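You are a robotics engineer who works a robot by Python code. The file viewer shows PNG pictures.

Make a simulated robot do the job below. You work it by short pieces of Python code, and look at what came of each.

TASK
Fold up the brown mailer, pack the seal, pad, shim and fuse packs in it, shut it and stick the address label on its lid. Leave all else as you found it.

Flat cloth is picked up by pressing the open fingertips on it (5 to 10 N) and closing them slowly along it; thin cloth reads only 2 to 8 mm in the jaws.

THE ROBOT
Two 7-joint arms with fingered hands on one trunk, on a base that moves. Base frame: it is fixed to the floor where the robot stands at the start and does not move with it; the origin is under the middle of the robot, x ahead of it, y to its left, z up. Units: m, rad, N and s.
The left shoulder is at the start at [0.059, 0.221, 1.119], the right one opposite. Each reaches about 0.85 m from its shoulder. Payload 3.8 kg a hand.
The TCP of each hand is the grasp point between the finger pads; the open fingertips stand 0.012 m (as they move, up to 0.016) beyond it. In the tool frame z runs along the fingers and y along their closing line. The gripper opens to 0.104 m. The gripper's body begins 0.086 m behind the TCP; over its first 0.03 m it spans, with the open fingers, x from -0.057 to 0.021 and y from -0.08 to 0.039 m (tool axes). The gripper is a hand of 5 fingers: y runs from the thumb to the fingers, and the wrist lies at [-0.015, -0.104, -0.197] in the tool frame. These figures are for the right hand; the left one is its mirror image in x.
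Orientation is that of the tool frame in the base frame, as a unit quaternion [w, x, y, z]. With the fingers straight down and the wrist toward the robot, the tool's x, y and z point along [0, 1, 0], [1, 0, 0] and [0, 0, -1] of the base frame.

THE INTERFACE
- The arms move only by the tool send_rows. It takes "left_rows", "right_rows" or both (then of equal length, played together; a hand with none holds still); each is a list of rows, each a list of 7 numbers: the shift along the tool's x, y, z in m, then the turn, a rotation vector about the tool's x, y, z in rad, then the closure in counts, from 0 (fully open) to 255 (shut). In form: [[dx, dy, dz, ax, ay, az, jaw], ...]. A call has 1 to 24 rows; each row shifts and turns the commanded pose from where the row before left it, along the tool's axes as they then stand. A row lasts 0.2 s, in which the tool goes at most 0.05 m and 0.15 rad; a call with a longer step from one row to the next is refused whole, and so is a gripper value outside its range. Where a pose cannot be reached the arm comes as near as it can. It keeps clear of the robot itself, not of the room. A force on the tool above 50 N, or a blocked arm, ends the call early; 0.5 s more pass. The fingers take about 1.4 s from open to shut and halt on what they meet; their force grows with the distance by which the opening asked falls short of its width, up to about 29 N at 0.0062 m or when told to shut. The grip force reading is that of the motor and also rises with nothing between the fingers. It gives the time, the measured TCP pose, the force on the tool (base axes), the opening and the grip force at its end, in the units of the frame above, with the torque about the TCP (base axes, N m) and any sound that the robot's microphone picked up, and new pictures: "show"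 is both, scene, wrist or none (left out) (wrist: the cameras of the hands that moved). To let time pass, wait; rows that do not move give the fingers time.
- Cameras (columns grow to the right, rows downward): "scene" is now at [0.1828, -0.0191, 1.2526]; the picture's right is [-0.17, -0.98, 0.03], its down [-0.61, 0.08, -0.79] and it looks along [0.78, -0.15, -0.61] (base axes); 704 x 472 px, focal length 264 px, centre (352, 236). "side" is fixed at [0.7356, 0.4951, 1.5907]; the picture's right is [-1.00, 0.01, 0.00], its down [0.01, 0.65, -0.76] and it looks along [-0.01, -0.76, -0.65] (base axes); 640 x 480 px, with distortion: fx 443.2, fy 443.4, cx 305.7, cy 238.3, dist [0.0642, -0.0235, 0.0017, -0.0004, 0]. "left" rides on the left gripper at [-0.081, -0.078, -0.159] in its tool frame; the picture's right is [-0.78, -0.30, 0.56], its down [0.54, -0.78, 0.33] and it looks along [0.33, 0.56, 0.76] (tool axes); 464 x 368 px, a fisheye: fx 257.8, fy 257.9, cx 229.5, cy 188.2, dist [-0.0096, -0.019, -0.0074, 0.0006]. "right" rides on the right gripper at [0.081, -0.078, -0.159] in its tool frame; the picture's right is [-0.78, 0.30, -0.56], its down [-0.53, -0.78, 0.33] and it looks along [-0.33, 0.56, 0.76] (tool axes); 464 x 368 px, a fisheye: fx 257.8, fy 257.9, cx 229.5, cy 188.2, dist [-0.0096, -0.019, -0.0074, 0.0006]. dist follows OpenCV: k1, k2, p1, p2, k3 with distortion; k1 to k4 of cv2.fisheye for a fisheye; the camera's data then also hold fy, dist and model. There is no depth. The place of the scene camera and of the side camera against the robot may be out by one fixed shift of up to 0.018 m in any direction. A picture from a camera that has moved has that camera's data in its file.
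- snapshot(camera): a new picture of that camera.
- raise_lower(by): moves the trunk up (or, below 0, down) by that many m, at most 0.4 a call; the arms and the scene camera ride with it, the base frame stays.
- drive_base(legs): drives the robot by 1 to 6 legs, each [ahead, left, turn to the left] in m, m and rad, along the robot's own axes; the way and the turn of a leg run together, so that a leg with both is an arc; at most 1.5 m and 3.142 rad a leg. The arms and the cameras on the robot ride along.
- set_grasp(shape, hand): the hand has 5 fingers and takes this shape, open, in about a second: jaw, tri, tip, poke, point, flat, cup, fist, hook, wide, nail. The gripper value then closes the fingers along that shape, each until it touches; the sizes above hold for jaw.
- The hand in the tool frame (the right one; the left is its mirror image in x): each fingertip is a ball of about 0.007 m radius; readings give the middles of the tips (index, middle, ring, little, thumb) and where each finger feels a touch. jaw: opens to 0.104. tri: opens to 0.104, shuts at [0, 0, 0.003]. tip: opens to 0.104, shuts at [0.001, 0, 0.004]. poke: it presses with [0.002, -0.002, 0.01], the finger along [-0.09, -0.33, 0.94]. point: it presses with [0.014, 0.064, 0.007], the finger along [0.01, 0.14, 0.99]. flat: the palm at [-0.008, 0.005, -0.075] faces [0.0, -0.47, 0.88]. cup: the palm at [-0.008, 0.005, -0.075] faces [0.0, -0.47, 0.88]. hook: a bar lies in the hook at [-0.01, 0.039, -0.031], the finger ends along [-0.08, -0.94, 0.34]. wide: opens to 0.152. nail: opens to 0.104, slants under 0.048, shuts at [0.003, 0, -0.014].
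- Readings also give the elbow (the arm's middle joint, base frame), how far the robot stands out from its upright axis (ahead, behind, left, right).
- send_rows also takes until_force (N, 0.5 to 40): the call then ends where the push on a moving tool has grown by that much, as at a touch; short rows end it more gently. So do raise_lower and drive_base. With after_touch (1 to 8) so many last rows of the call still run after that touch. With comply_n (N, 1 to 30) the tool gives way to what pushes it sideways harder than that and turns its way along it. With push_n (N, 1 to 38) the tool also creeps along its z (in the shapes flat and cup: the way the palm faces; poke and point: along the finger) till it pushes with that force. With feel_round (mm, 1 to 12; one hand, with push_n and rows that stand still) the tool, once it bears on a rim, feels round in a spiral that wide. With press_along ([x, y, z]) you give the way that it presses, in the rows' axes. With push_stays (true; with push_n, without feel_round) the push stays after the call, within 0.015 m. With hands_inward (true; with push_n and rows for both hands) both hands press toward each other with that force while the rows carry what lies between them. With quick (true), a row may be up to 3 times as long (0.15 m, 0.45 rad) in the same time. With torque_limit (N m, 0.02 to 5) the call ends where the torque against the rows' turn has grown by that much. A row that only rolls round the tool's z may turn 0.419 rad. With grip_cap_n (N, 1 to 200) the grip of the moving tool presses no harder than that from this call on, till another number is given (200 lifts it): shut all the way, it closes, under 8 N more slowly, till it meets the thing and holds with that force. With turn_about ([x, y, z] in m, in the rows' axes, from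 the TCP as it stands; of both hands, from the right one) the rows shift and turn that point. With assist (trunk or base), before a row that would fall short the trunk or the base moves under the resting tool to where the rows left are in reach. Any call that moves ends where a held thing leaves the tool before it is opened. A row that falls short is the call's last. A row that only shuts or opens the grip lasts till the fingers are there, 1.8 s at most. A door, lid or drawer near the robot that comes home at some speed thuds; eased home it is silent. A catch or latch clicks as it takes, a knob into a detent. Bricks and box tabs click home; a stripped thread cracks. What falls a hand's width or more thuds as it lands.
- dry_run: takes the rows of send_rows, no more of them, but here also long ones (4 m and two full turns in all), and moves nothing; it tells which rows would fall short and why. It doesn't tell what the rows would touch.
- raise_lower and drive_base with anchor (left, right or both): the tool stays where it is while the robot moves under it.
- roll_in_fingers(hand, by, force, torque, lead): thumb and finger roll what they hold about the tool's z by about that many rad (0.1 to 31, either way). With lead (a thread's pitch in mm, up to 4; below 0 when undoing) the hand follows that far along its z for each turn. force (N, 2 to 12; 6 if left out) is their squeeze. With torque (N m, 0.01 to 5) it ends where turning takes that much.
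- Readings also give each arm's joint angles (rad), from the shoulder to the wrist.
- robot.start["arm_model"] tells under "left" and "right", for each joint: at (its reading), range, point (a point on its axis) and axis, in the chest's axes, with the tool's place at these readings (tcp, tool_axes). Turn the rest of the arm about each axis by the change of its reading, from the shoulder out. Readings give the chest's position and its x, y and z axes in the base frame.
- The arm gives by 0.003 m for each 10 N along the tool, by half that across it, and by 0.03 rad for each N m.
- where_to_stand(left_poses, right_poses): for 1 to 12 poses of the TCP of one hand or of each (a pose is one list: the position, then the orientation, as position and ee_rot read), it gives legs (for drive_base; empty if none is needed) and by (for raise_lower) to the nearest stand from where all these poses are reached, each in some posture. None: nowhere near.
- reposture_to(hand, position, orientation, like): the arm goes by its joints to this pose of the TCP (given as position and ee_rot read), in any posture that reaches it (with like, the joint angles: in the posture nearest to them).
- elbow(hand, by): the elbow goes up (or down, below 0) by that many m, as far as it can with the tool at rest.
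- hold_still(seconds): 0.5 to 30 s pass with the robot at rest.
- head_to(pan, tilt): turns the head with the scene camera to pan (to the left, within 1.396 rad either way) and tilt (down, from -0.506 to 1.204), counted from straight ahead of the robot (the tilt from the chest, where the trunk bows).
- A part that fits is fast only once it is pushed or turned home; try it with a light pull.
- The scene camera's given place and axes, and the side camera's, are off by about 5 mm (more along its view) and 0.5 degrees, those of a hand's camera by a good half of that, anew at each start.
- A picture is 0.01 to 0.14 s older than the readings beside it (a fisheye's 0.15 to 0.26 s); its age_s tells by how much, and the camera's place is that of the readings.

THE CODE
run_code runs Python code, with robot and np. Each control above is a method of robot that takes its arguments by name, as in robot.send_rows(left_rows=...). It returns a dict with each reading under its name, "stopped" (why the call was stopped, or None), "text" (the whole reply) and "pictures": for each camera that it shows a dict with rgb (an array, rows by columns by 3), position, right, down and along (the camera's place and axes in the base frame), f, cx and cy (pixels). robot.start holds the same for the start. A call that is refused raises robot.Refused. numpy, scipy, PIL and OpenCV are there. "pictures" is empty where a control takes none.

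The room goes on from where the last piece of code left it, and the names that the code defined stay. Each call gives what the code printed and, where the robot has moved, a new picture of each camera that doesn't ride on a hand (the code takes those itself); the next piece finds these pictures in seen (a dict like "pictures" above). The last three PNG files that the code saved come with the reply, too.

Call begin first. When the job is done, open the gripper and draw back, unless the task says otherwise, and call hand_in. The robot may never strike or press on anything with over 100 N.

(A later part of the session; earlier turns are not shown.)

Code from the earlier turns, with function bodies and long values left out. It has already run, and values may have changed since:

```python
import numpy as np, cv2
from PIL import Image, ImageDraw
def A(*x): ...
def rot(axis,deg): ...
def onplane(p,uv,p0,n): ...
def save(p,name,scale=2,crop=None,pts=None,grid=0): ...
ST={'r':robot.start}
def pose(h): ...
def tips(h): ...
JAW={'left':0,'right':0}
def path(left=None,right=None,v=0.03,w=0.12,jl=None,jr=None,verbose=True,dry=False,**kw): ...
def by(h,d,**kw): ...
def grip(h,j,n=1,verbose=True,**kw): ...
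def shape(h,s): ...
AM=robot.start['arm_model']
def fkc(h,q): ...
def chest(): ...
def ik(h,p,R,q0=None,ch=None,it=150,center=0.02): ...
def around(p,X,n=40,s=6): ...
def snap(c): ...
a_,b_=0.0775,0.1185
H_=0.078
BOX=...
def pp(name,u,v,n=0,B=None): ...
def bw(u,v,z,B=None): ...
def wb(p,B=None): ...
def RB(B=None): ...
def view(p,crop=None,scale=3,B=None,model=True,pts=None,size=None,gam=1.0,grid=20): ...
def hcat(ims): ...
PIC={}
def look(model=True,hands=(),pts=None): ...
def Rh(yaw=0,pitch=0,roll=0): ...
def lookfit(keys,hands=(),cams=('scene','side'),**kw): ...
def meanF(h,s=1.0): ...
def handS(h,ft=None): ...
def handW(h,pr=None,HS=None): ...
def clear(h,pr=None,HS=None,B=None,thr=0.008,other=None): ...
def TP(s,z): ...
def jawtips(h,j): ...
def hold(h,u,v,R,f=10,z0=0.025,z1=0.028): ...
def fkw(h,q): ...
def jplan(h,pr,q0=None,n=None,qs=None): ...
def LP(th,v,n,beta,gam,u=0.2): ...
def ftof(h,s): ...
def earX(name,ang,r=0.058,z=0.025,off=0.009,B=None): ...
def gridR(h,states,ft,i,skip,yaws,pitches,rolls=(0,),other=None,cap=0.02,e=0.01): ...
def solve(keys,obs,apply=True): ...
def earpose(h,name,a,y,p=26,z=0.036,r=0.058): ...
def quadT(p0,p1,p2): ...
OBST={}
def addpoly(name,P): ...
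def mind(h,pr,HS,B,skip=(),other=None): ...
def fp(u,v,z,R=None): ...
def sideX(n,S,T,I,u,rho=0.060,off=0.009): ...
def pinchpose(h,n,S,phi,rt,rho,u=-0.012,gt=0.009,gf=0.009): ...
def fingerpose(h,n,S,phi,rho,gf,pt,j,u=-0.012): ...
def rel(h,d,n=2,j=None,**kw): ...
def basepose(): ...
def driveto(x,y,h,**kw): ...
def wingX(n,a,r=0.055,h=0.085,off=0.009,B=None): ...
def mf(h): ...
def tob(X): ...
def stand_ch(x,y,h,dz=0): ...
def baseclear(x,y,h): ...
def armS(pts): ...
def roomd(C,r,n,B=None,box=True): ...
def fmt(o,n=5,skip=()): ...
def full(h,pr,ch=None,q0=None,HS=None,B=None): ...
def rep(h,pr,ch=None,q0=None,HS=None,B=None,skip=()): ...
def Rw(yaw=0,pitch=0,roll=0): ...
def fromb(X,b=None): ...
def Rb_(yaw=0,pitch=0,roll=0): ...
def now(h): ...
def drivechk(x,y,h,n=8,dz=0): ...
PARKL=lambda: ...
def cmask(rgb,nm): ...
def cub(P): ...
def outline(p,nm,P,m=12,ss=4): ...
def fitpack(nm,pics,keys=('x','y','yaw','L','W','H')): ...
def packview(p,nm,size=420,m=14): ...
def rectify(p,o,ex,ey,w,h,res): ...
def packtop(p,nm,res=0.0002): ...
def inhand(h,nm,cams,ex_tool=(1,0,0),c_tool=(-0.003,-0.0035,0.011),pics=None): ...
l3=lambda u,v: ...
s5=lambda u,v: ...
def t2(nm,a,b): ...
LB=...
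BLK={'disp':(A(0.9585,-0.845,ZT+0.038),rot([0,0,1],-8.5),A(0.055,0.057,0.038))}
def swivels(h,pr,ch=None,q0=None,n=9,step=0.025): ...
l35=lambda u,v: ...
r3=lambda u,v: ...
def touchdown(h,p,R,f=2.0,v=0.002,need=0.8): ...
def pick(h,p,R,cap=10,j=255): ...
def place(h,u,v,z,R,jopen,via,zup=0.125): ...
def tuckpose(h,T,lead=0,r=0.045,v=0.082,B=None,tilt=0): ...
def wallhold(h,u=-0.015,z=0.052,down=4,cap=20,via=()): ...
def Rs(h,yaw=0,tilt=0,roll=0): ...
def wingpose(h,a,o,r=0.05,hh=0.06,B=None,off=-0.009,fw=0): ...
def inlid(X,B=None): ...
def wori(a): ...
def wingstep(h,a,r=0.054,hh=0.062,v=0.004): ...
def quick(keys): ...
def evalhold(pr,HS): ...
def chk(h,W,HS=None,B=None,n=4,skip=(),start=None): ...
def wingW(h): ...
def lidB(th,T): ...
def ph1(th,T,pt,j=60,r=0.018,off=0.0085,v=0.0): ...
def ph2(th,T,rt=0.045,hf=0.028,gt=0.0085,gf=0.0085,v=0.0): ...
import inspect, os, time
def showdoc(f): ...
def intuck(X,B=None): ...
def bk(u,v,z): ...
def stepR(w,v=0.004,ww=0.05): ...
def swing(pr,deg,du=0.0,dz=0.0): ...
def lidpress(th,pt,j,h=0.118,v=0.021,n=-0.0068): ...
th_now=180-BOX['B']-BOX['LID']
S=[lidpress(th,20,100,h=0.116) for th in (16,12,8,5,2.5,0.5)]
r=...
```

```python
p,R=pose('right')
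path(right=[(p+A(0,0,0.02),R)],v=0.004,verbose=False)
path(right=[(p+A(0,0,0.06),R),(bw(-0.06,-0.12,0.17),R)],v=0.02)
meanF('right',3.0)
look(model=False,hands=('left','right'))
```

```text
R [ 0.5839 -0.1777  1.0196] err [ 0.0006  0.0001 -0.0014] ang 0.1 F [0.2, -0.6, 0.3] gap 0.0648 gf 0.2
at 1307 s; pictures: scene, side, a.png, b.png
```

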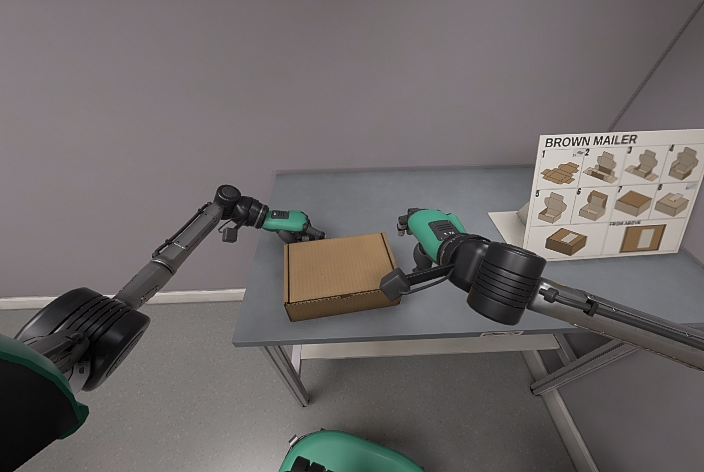

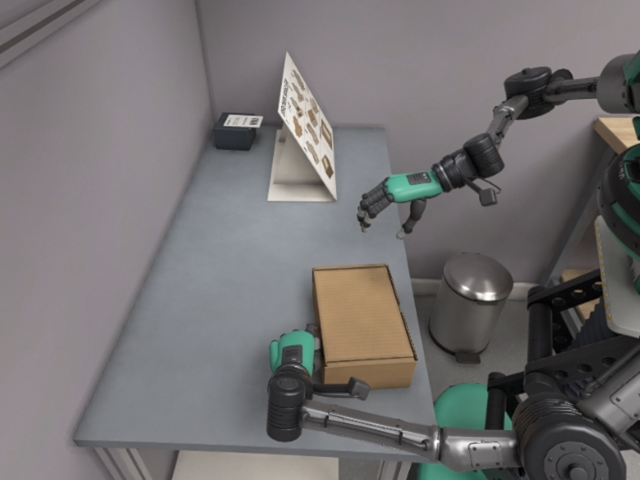

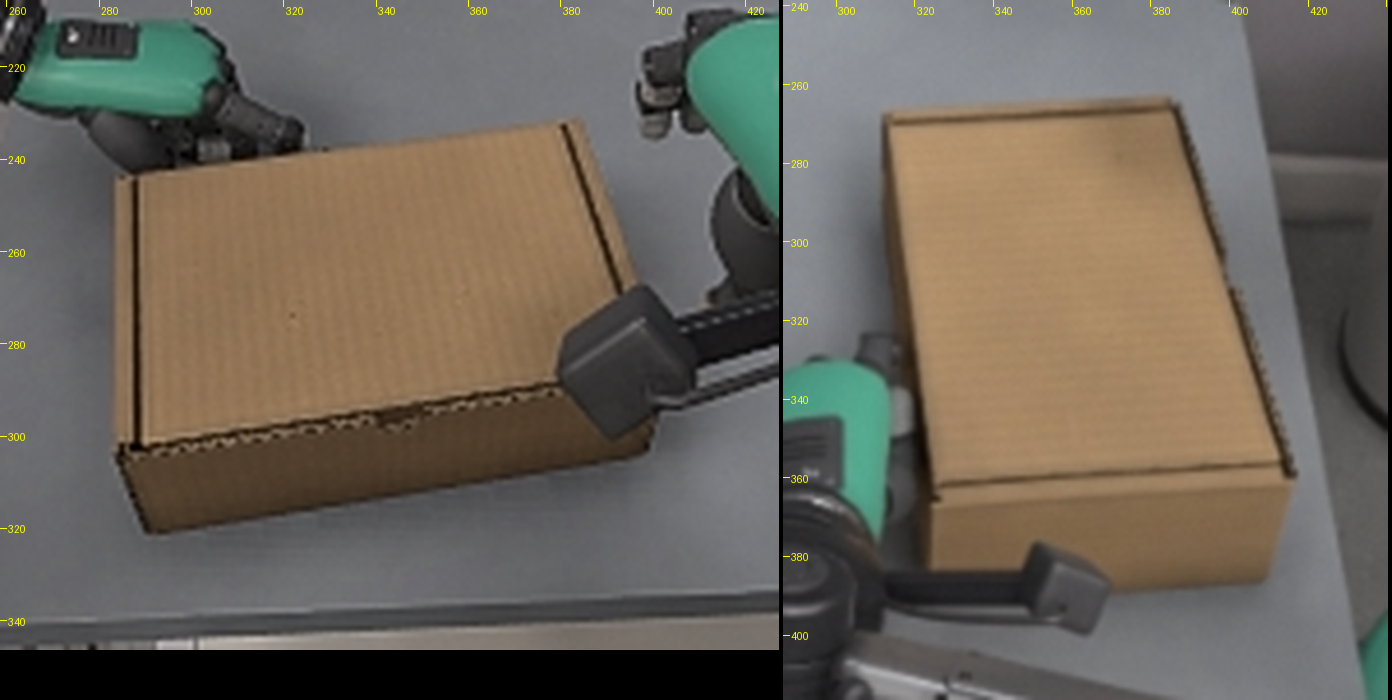

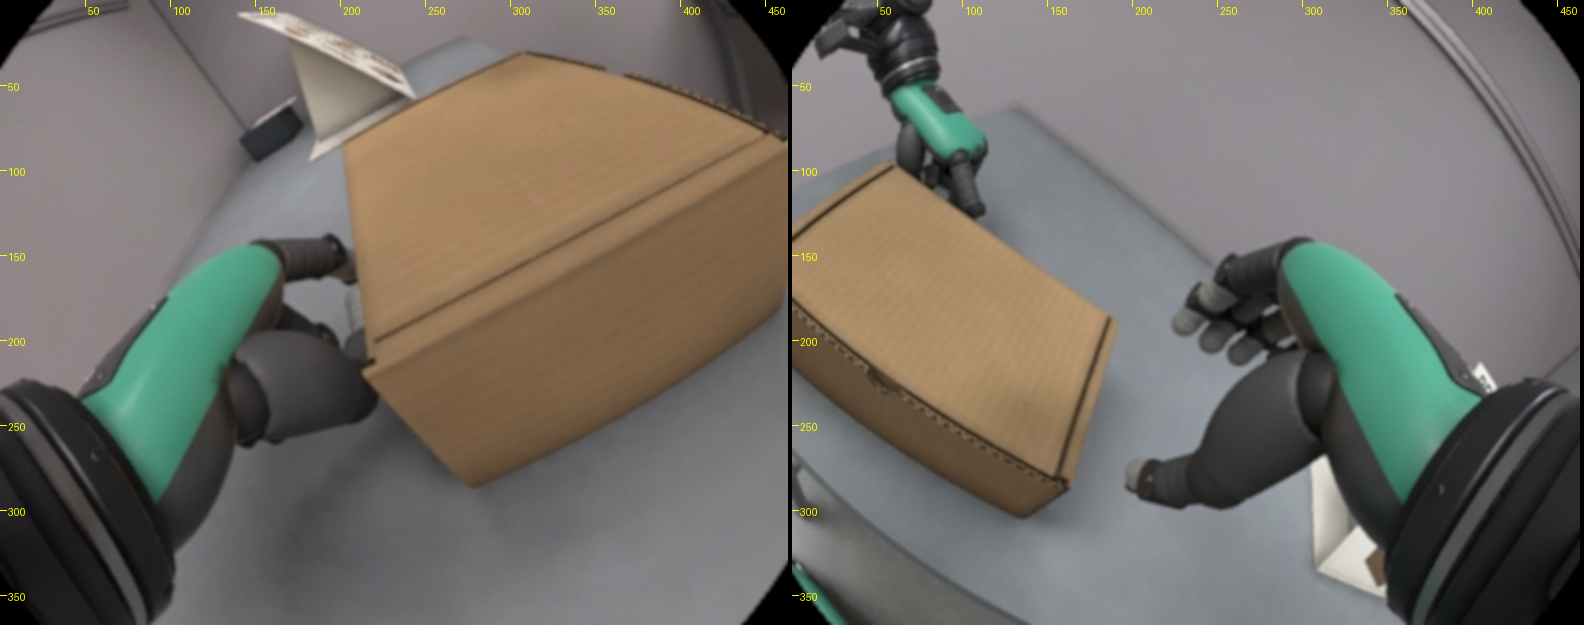

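```python
BOX.update(B=90,LID=90,TUCK=90,WL=90,WR=90)
p,R=pose('left')
W=[(p+RB()@A(0.02,0,0.0),R),(p+RB()@A(0.03,0.02,0.06),R),(p+RB()@A(0.0,0.12,0.16),R)]
chk('left',W[1:],start=W[0]); r=path(left=W,dry=True)
if 'every row' in r['text']:
    path(left=W[:1],v=0.006,verbose=False); path(left=W[1:],v=0.025)
lookfit(['x','y','yaw'])
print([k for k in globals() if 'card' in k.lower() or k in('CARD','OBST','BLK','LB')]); print(OBST.keys(),BLK.keys()); print(sorted(f for f in os.listdir('.') if f.endswith('.png')))
```

```text
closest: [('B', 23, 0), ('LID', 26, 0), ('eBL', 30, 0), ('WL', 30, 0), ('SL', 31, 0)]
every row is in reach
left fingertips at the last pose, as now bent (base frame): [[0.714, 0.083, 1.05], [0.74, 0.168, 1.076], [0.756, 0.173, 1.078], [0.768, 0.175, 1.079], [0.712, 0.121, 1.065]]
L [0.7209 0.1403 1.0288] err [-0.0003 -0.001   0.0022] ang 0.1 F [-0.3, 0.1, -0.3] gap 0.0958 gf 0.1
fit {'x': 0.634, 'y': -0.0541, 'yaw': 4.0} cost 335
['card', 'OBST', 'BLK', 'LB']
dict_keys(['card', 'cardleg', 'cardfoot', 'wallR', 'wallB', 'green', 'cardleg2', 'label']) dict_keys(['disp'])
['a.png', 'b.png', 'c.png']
at 1310 s; pictures: scene, side, a.png
```

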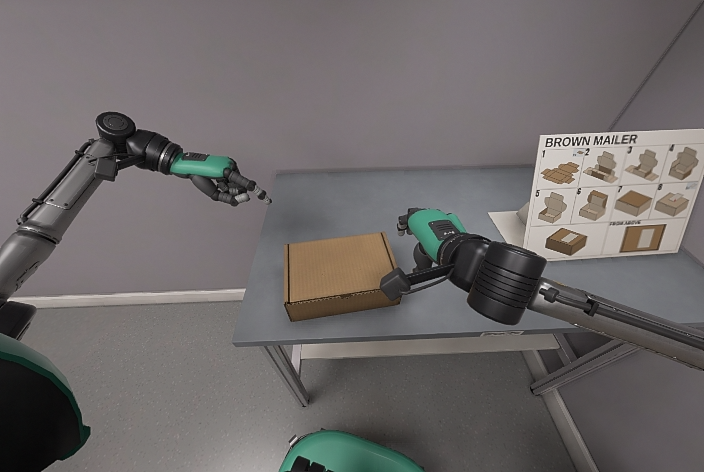

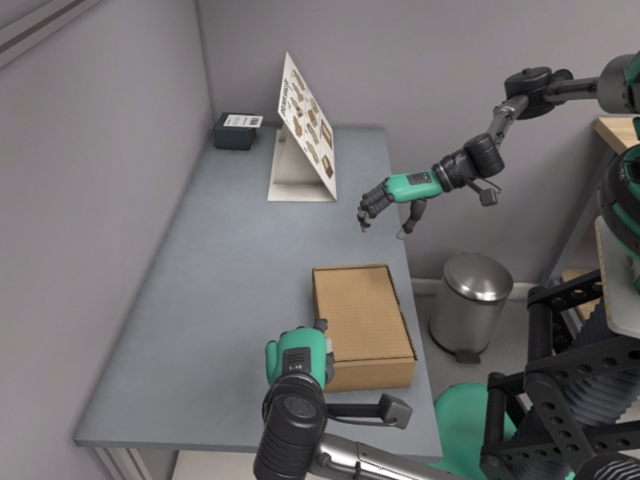

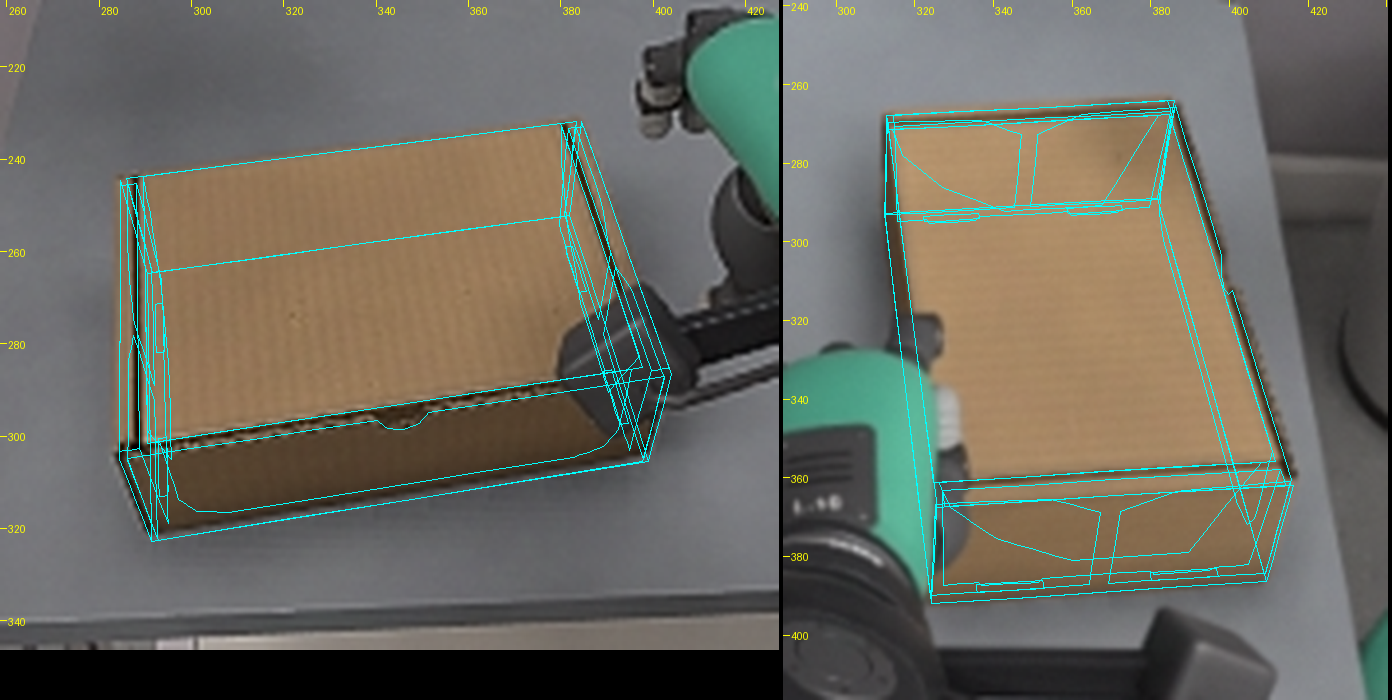

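```python
for k,(T,pl) in OBST.items():
    print(k,np.array([(T@A(u,v,0,1))[:3] for u,v in pl]).round(3).tolist())
print(BLK, LB)
T,pl=OBST['card']; p=PIC['scene']
c0=onplane(p,(643,238),T[:3,3],T[:3,2]); c1=onplane(p,(566,241),T[:3,3],T[:3,2]); c2=onplane(p,(673,204),T[:3,3],T[:3,2]); print(c0,c1,c2,T[:3,2])
save(p,'a.png',scale=5,crop=(515,120,704,270))
```

```text
card [[0.648, -0.508, 0.853], [0.636, -0.924, 0.853], [0.787, -0.922, 1.118], [0.799, -0.506, 1.117]]
cardleg [[0.66, -0.585, 0.853], [0.827, -0.587, 0.853], [0.77, -0.586, 1.07]]
cardfoot [[0.648, -0.508, 0.856], [0.839, -0.506, 0.856], [0.83, -0.922, 0.856], [0.636, -0.924, 0.856]]
wallR [[-0.5, -0.955, 0.3], [1.2, -0.955, 0.3], [1.2, -0.955, 2.0], [-0.5, -0.955, 2.0]]
wallB [[1.06, -1.0, 0.8], [1.14, 0.4, 0.8], [1.14, 0.4, 2.0], [1.06, -1.0, 2.0]]
green [[0.565, -0.54, 0.866], [0.625, -0.54, 0.866], [0.625, -0.625, 0.866], [0.565, -0.625, 0.866]]
cardleg2 [[0.655, -0.84, 0.853], [0.82, -0.841, 0.853], [0.765, -0.84, 1.07]]
label [[0.869, -0.87, 0.932], [0.876, -0.797, 0.929], [0.991, -0.815, 0.924], [0.983, -0.888, 0.926]]
{'disp': (array([ 0.9585, -0.845 ,  0.889 ]), array([[ 0.989 ,  0.1478,  0.    ],
       [-0.1478,  0.989 ,  0.    ],
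       [ 0.    ,  0.    ,  1.    ]]), array([0.055, 0.057, 0.038]))} [[ 0.8687 -0.8703  0.9315]
 [ 0.8761 -0.7972  0.9292]
 [ 0.9911 -0.8145  0.9241]
 [ 0.9834 -0.8877  0.9274]]
[ 0.6634 -0.8192  0.8959] [ 0.671  -0.6161  0.8994] [ 0.7036 -0.8715  0.9689] [-0.8683  0.024   0.4955]
at 1310 s; pictures: a.png
```

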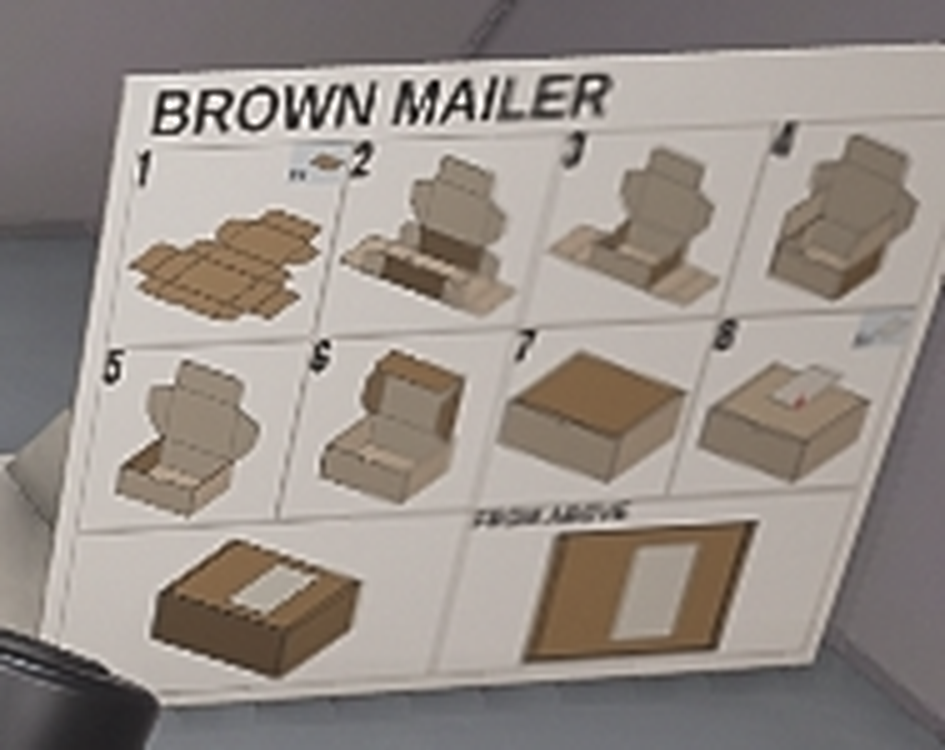

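```python
print(A(AM['left']['range']).round(2).tolist()); print(A(AM['right']['range']).round(2).tolist())
pts=fkc('left',A(AM['left']['at']))[2]; print('upper',np.linalg.norm(pts[3]-pts[1]),'fore',np.linalg.norm(pts[5]-pts[3]), pts.round(3))
print(chest(), ST['r']['trunk travel left (down, up)'])
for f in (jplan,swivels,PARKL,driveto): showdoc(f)
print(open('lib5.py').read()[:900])
```

```text
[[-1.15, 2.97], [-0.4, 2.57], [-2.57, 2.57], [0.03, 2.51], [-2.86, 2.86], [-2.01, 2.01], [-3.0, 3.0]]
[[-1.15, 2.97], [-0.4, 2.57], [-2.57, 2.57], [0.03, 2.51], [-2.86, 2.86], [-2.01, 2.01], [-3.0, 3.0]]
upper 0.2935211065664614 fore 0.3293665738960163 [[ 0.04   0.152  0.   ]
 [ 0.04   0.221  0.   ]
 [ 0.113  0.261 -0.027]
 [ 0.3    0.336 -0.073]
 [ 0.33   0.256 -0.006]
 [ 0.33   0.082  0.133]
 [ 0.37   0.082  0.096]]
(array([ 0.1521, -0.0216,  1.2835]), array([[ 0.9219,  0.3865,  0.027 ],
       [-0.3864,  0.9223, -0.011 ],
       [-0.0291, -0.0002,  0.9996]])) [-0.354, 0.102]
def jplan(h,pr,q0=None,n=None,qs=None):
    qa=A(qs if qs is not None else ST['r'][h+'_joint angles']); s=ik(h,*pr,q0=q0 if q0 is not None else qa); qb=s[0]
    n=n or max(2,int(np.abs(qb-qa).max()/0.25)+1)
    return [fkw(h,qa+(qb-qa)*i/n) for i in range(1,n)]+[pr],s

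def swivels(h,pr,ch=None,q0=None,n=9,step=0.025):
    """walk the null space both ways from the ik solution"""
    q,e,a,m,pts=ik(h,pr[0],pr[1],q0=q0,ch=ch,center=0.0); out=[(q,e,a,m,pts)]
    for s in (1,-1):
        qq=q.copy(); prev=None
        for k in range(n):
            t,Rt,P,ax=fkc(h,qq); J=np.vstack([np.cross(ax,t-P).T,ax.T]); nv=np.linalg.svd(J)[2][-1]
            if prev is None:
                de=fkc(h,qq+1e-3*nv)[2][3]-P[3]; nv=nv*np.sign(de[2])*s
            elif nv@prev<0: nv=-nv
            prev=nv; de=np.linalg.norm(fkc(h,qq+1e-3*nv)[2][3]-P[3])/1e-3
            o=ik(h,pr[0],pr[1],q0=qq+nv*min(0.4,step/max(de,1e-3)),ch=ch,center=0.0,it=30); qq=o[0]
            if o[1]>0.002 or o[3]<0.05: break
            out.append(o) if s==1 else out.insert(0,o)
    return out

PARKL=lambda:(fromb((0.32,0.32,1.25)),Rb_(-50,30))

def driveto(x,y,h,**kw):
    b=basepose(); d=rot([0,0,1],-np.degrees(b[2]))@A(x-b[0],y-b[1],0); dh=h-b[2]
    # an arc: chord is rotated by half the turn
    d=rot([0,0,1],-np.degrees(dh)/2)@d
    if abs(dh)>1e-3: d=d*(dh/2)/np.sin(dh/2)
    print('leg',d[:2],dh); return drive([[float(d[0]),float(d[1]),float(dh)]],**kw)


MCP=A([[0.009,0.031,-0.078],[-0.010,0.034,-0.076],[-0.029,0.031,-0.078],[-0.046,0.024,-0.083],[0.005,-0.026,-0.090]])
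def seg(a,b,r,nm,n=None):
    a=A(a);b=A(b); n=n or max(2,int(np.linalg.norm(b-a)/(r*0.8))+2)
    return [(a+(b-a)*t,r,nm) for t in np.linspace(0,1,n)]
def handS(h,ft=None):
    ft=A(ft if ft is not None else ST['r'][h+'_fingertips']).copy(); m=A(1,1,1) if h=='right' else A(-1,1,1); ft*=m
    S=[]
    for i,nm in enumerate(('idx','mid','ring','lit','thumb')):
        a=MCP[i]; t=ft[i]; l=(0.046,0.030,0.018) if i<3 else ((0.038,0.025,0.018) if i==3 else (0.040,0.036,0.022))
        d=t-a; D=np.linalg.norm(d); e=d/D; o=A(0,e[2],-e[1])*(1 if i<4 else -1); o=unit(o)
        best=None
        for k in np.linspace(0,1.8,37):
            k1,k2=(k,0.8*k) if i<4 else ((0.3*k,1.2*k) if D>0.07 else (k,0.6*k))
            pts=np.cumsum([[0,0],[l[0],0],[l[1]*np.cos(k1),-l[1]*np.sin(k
at 1310 s; pictures: none, as the robot has not moved
```

```python
LYAW=-8.5; RL=rot([0,0,1],LYAW); LE=(LB[0]+LB[1])/2
def lw(a,b,c=0): return LE+RL@A(a,b,c)
def Rpu(yaw=0,tilt=0,roll=0,base=None):
    """palm up; fingers along -y of the base frame turned by yaw (+ toward +x); tilt>0 fingers down; roll>0 lowers the +x side"""
    R0=np.stack([A(-1,0,0),A(0,0,-1),A(0,-1,0)],1)
    return (RL if base is None else base)@rot([0,1,0],roll)@rot([0,0,1],yaw)@rot([1,0,0],tilt)@R0
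print(Rpu(0,20,0).round(2))
HSl=handS('left',jawtips('left',190))
rng=np.random.default_rng(0)
def sols(h,pr,ch,n=14):
    lim=A(AM[h]['range']); out=[]
    for k in range(n):
        q0=A(0.9,0.6,-0.6,1.4,0,0,0)+rng.uniform(-1,1,7)*A(0.6,0.5,0.8,0.4,2.5,1.8,2.8)
        q,e,a,m,pts=ik(h,pr[0],pr[1],q0=q0,ch=ch,it=80)
        if e<0.002 and a<1 and not any(np.abs(q[4:]-o[4:]).max()<1.2 for o in out): out.append(q)
    return out
def bestarm(h,pr,ch):
    res=[]
    for q in sols(h,pr,ch):
        b=None
        for o in swivels(h,pr,ch,q0=q,n=10):
            d=min(v[0] for v in roomd(*armS(o[4]),box=False).values()); s=min(d,0.06)+0.05*min(o[3],0.4)
            if o[3]>0.1 and (b is None or s>b[0]): b=(s,d,o)
        if b: res.append(b)
    return sorted(res,key=lambda b:-b[0])
t0=time.time()
for st in ((0.305,-0.265,-1.57,0.02),(0.305,-0.265,-1.57,0.09)):
    ch_=stand_ch(*st)
    for yaw,tilt in ((0,0),(0,15),(0,30),(-15,15),(15,15)):
        pr=(lw(0.012,0.018),Rpu(yaw,tilt))
        oh=roomd(*handW('left',pr,HSl),box=False)
        print(st,yaw,tilt,'hand',fmt(oh,3,('label',)))
        for s,d,o in bestarm('left',pr,ch_): print('      arm %d m %.2f'%(d*1000,o[3]),o[0].round(2),o[4][3].round(2))
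print(time.time()-t0)
```

```text
[[-0.99  0.05 -0.14]
 [ 0.15  0.34 -0.93]
 [ 0.   -0.94 -0.34]]
(0.305, -0.265, -1.57, 0.02) 0 0 hand disp/idx1 2, table/ring1 19, cardfoot/lit1 26, wallB/cam 43, cardleg2/lit3 47,
      arm 16 m 0.49 [ 1.26  1.22 -2.07  1.01  0.49  0.39 -1.98] [ 0.79 -0.39  1.25]
      arm 14 m 0.98 [ 0.93  1.25 -1.58  1.01  0.06  0.36 -1.71] [ 0.79 -0.38  1.23]
      arm 13 m 0.91 [ 0.21  0.98 -0.21  1.01  1.87 -0.58  2.09] [ 0.77 -0.34  1.14]
      arm 13 m 0.88 [ 0.23  1.03 -0.31  1.01  1.98 -0.54  2.06] [ 0.77 -0.34  1.15]
(0.305, -0.265, -1.57, 0.02) 0 15 hand disp/idx1 3, table/ring1 30, cardfoot/ring1 36, wallB/cam 45, card/wrist 48, c
      arm 31 m 0.47 [ 1.42  1.23 -2.1   1.03 -0.54  0.42 -1.  ] [ 0.79 -0.4   1.27]
      arm 30 m 0.41 [ 1.29  1.24 -1.89  1.03  2.45 -0.44  2.23] [ 0.79 -0.39  1.26]
      arm 0 m 0.14 [ 1.61  0.41  2.43  1.03  1.88  0.93 -1.93] [ 0.66 -0.54  1.28]
(0.305, -0.265, -1.57, 0.02) 0 30 hand disp/idx2 3, card/wrist 36, table/ring2 42, cardfoot/ring2 44, wallB/cam 49, c
      arm 40 m 0.43 [ 1.51  1.12 -2.14  0.92 -0.91  0.7  -0.62] [ 0.78 -0.43  1.27]
      arm 39 m 0.45 [ 1.43  1.14 -1.99  0.92  2.13 -0.73  2.55] [ 0.78 -0.42  1.27]
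      arm 16 m 0.37 [ 0.75  1.08 -0.79  0.92  1.48 -0.99  2.64] [ 0.77 -0.4   1.2 ]
      arm 11 m 0.43 [ 1.51  0.28  2.13  0.92  1.75  1.03 -1.53] [ 0.63 -0.55  1.26]
(0.305, -0.265, -1.57, 0.02) -15 15 hand disp/idx1 -8, wallB/cam 14, table/ring1 30, cardfoot/ring2 43, cardleg2/ring3 
      arm 38 m 0.49 [ 1.32  1.1  -2.08  0.71 -0.21  0.74 -1.47] [ 0.78 -0.43  1.25]
      arm 30 m 0.31 [ 1.08  1.13 -1.59  0.71  2.56 -0.78  1.8 ] [ 0.78 -0.41  1.23]
(0.305, -0.265, -1.57, 0.02) 15 15 hand disp/idx3 6, card/wrist 9, cardfoot/ring1 29, table/ring1 30, cardleg2/lit3 41
      arm 7 m 0.43 [ 1.48  1.25 -2.14  1.21 -1.35  0.27  0.02] [ 0.8  -0.39  1.27]
      arm -26 m 0.43 [ 1.48  0.12  2.14  1.21 -0.86 -0.94  1.45] [ 0.59 -0.56  1.25]
      arm -26 m 0.48 [ 1.45  0.11  2.09  1.21  2.32  0.96 -1.67] [ 0.58 -0.56  1.25]
(0.305, -0.265, -1.57, 0.09) 0 0 hand disp/idx1 2, table/ring1 19, cardfoot/lit1 26, wallB/cam 43, cardleg2/lit3 47,
      arm 4 m 0.49 [ 1.02  0.97 -2.08  0.64 -2.37 -0.55  1.04] [ 0.75 -0.43  1.26]
      arm 3 m 0.60 [ 0.98  0.99 -1.96  0.64  0.66  0.54 -2.07] [ 0.75 -0.42  1.26]
      arm -13 m 0.49 [ 0.46  0.89 -0.59  0.64  2.37 -0.55  1.63] [ 0.74 -0.39  1.2 ]
      arm -30 m 0.26 [ 1.09  0.42  2.28  0.64  2.6   1.04 -2.02] [ 0.67 -0.5   1.23]
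(0.305, -0.265, -1.57, 0.09) 0 15 hand disp/idx1 3, table/ring1 30, cardfoot/ring1 36, wallB/cam 45, card/wrist 48, c
      arm 27 m 0.49 [ 1.18  1.03 -2.08  0.74 -0.05  0.44 -1.39] [ 0.76 -0.43  1.29]
      arm 26 m 0.62 [ 1.12  1.04 -1.94  0.74 -0.2   0.44 -1.32] [ 0.76 -0.43  1.28]
      arm 23 m 0.37 [ 0.9   1.06 -1.49  0.74  2.49 -0.48  2.03] [ 0.77 -0.41  1.27]
      arm 21 m 0.49 [ 0.83  1.05 -1.34  0.74  2.37 -0.5   2.07] [ 0.77 -0.41  1.26]
(0.305, -0.265, -1.57, 0.09) 0 30 hand disp/idx2 3, card/wrist 36, table/ring2 42, cardfoot/ring2 44, wallB/cam 49, c
      arm 37 m 0.49 [ 1.25  0.95 -2.07  0.64 -0.64  0.65 -0.84] [ 0.75 -0.46  1.29]
      arm 37 m 0.40 [ 1.24  0.95 -2.03  0.64  2.46 -0.66  2.31] [ 0.75 -0.46  1.29]
      arm 36 m 0.52 [ 1.19  0.97 -1.9   0.64  2.34 -0.68  2.34] [ 0.75 -0.45  1.29]
      arm 25 m 0.55 [ 0.78  0.92 -0.85  0.64  1.54 -0.88  2.46] [ 0.74 -0.43  1.24]
      arm 16 m 0.47 [ 1.26  0.36  2.1   0.64  1.89  0.98 -1.43] [ 0.65 -0.53  1.27]
(0.305, -0.265, -1.57, 0.09) -15 15 hand disp/idx1 -8, wallB/cam 14, table/ring1 30, cardfoot/ring2 43, cardleg2/ring3 
(0.305, -0.265, -1.57, 0.09) 15 15 hand disp/idx3 6, card/wrist 9, cardfoot/ring1 29, table/ring1 30, cardleg2/lit3 41
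      arm 4 m 0.51 [ 1.23  1.09 -2.06  0.97 -0.76  0.16 -0.51] [ 0.77 -0.42  1.3 ]
      arm 4 m 0.38 [ 1.26  1.08 -2.11  0.97  2.48 -0.15  2.56] [ 0.77 -0.43  1.3 ]
      arm -24 m 0.35 [ 1.31  0.21  2.22  0.97  2.35  0.83 -1.71] [ 0.61 -0.55  1.28]
      arm -23 m 0.33 [ 1.32  0.22  2.24  0.97 -0.81 -0.82  1.42] [ 0.61 -0.55  1.28]
8.595678567886353
at 1310 s; pictures: none, as the robot has not moved
```

```python
by('left',(-0.03,0.0,0.06),verbose=False)
FT={}
for s in ('tip','tri'):
    shape('left',s); FT[s]={}
    for j in (0,128,170,200,230,255):
        r=grip('left',j,n=3,verbose=False); FT[s][j]=A(r['left_fingertips']); print(s,j,r['left_finger_gap'],FT[s][j].round(4).tolist())
    PIC[s]=snap('left'); PIC[s+'s']=snap('scene')
    grip('left',0,n=2,verbose=False)
Image.fromarray(hcat([view(PIC[s],crop=(60,80,340,320),scale=2.6,model=False,grid=0) for s in ('tip','tri')])).save('b.png')
Image.fromarray(hcat([around(PIC[s+'s'],pose('left')[0],45,8) for s in ('tip','tri')])).save('a.png')
```

```text
tip 0 0.0979 [[-0.0005, 0.0588, 0.0025], [0.0086, -0.0045, -0.0465], [0.0248, -0.0069, -0.0561], [0.0367, -0.0085, -0.0613], [0.0001, -0.0592, 0.0018]]
tip 128 0.0508 [[0.0005, 0.0331, 0.0041], [0.0086, -0.0045, -0.0465], [0.0247, -0.0074, -0.0553], [0.0369, -0.008, -0.0608], [0.0002, -0.0333, 0.0039]]
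tip 170 0.0343 [[0.001, 0.0259, 0.0042], [0.0086, -0.0045, -0.0465], [0.0246, -0.0071, -0.0558], [0.0369, -0.008, -0.0608], [-0.0001, -0.0247, 0.0037]]
tip 200 0.0197 [[-0.0002, 0.0174, 0.0042], [0.0086, -0.0045, -0.0465], [0.0246, -0.0071, -0.0558], [0.0356, -0.0075, -0.0623], [0.0004, -0.0171, 0.0039]]
tip 230 0.0081 [[-0.0012, 0.011, 0.0031], [0.0086, -0.0045, -0.0465], [0.0242, -0.007, -0.0556], [0.0375, -0.0076, -0.0622], [-0.0005, -0.0127, 0.0039]]
tip 255 0.0 [[-0.0047, -0.0123, -0.0037], [0.0094, -0.0028, -0.0539], [0.0248, -0.0072, -0.0611], [0.0364, -0.0074, -0.0672], [0.0056, 0.0072, -0.002]]
tri 0 0.1032 [[-0.0087, 0.058, 0.0031], [0.0087, 0.0586, 0.0048], [0.0257, -0.0069, -0.0542], [0.0362, -0.0081, -0.0618], [-0.0003, -0.0587, 0.0025]]
tri 128 0.0506 [[-0.0095, 0.0334, 0.004], [0.0088, 0.0332, 0.0043], [0.0257, -0.0069, -0.0542], [0.0355, -0.0085, -0.0622], [-0.0004, -0.0335, 0.0037]]
tri 170 0.0345 [[-0.009, 0.024, 0.0041], [0.0086, 0.024, 0.0046], [0.0248, -0.0069, -0.0562], [0.0366, -0.0083, -0.0616], [-0.0001, -0.0253, 0.0034]]
tri 200 0.0224 [[-0.0096, 0.0185, 0.0038], [0.0093, 0.0179, 0.0045], [0.0253, -0.0073, -0.0551], [0.0354, -0.0091, -0.0621], [0.0, -0.019, 0.0033]]
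tri 230 0.009 [[-0.0086, 0.0119, 0.0045], [0.0085, 0.0115, 0.004], [0.0255, -0.0079, -0.0561], [0.0363, -0.0083, -0.0622], [0.0002, -0.0116, 0.0033]]
tri 255 0.0 [[-0.0084, 0.0048, 0.0041], [0.0087, 0.0012, 0.0021], [0.0245, -0.0076, -0.0592], [0.0357, -0.008, -0.0664], [-0.0001, 0.0008, 0.0007]]
at 1336 s; pictures: scene, side, b.png, a.png
```

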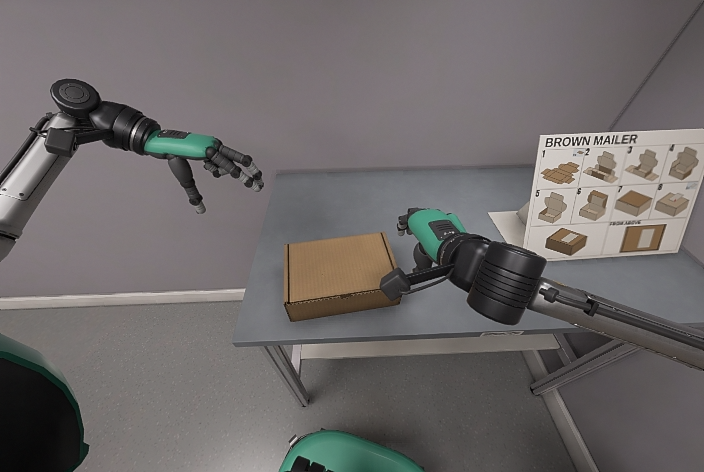

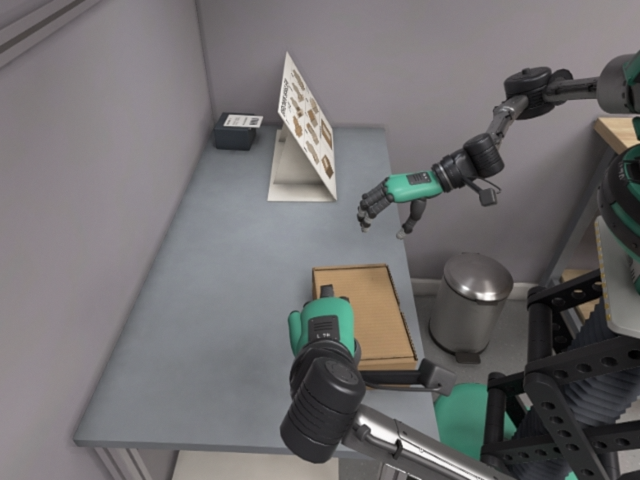

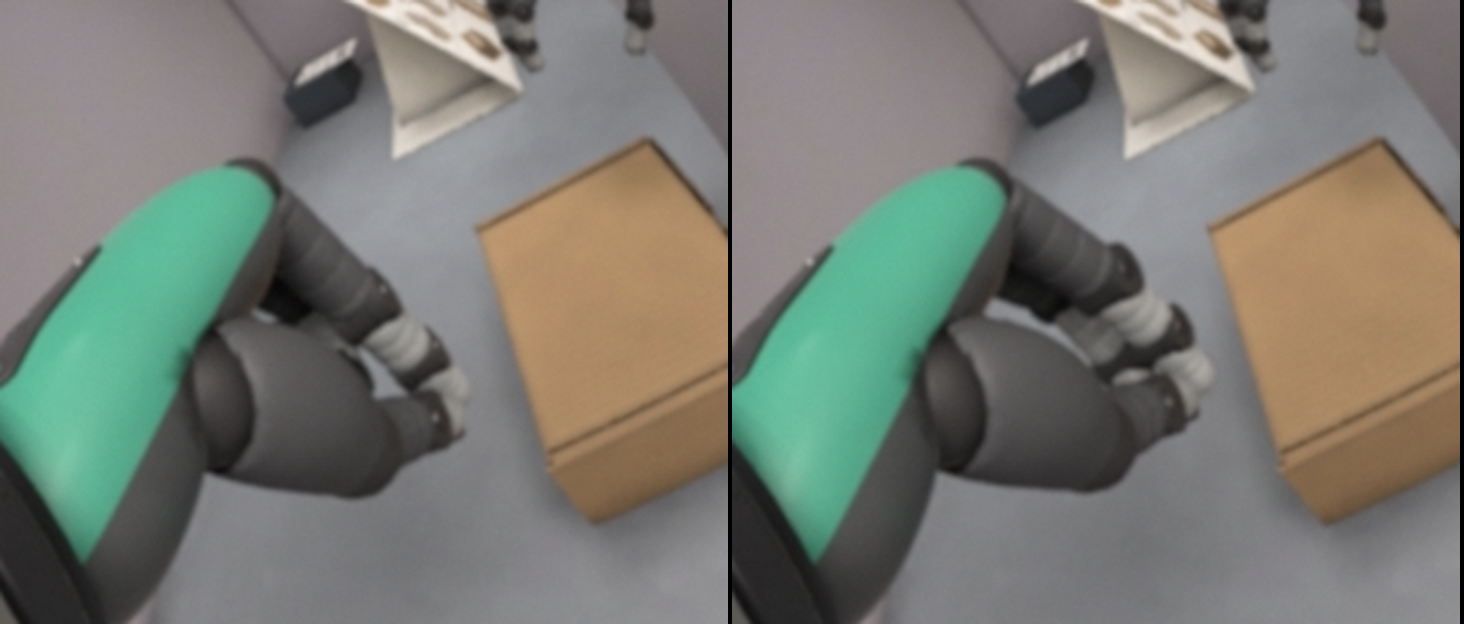

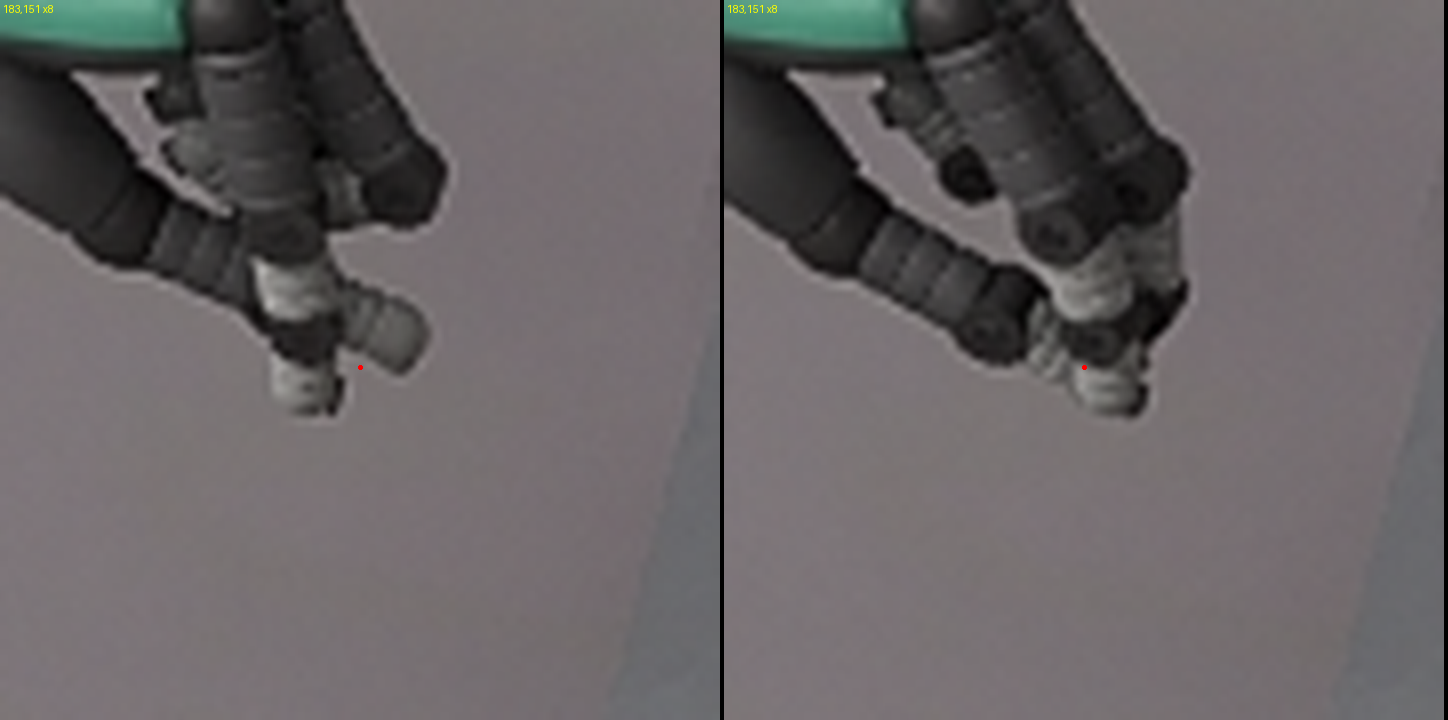

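```python
for s in ('tri','tip','jaw','nail'):
    shape('left',s)
    grip('left',220,n=2,verbose=False)
    for j,cap in ((245,4),(254,4),(255,4),(255,8),(255,14)):
        r=grip('left',j,n=5,verbose=False,grip_cap_n=cap); ft=A(r['left_fingertips']); print(s,j,cap,r['left_finger_gap'],r['left_gripper_force'],(ft[[0,1,4]]*1000).round(1).tolist(),[i for i,x in enumerate(r.get('left_touch') or []) if x])
    grip('left',100,n=2,verbose=False,grip_cap_n=200)
```

```text
tri 245 4 0.0027 0.1 [[-9.1, 9.0, 3.8], [8.3, 8.5, 4.3], [0.5, -9.4, 3.8]] []
tri 254 4 0.0001 4.2 [[-7.4, 2.6, 4.5], [7.9, 1.8, 4.4], [-0.4, -5.0, 3.0]] []
tri 255 4 0.0001 3.5 [[-8.8, 2.7, 3.6], [9.0, 3.3, 5.1], [-0.4, -5.0, 3.0]] []
tri 255 8 0.0001 8.2 [[-8.8, 2.7, 3.6], [8.0, 2.6, 4.5], [-0.1, -3.5, 2.5]] []
tri 255 14 0.0001 14.1 [[-8.8, 2.7, 3.6], [9.1, 2.3, 3.3], [-0.2, -2.2, 1.5]] []
tip 245 4 0.0032 0.0 [[-1.6, 10.0, 3.9], [9.1, -3.8, -47.2], [0.9, -9.7, 3.5]] []
tip 254 4 0.0002 4.3 [[-2.5, 4.0, 4.6], [9.1, -3.9, -55.4], [0.5, -6.1, 3.1]] []
tip 255 4 0.0002 3.8 [[-2.5, 4.0, 4.6], [9.1, -3.9, -55.4], [0.5, -6.1, 3.1]] []
tip 255 8 0.0002 6.9 [[-2.5, 4.0, 4.6], [9.5, -4.5, -51.9], [1.0, -5.8, 3.2]] []
tip 255 14 0.0002 13.8 [[-3.0, 3.6, 4.6], [8.9, -4.1, -51.2], [1.3, -5.1, 2.8]] []
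jaw 245 4 0.0032 0.0 [[-6.4, 8.5, 3.0], [11.0, 9.6, 4.5], [0.1, -10.1, 3.0]] []
jaw 254 4 0.0001 4.2 [[-5.7, 6.0, 4.4], [10.8, 3.5, 3.2], [0.2, -3.9, 3.1]] []
jaw 255 4 0.0001 3.9 [[-5.7, 6.0, 4.4], [10.8, 3.5, 3.2], [0.2, -3.9, 3.1]] []
jaw 255 8 0.0001 7.8 [[-5.7, 6.0, 4.4], [11.2, 4.5, 4.7], [0.0, -1.9, 2.6]] []
jaw 255 14 0.0001 14.3 [[-5.7, 6.0, 4.4], [12.3, 3.1, 4.5], [1.1, -1.4, 2.3]] []
nail 245 4 0.0043 0.0 [[-3.9, 9.3, -13.1], [9.5, -4.0, -46.7], [-2.6, -10.6, -14.7]] []
nail 254 4 0.0 4.2 [[-4.0, 5.4, -13.0], [8.5, -2.6, -54.4], [-3.6, -7.2, -15.2]] []
nail 255 4 0.0 3.8 [[-4.0, 5.4, -13.0], [8.5, -2.6, -54.4], [-3.6, -7.2, -15.2]] []
nail 255 8 0.0 8.8 [[-4.0, 5.4, -13.0], [8.0, -2.5, -59.0], [-3.3, -5.6, -14.7]] []
nail 255 14 0.0 13.8 [[-5.6, 6.2, -12.6], [8.0, -2.5, -59.0], [-3.3, -5.6, -14.7]] []
at 1381 s; pictures: scene, side
```

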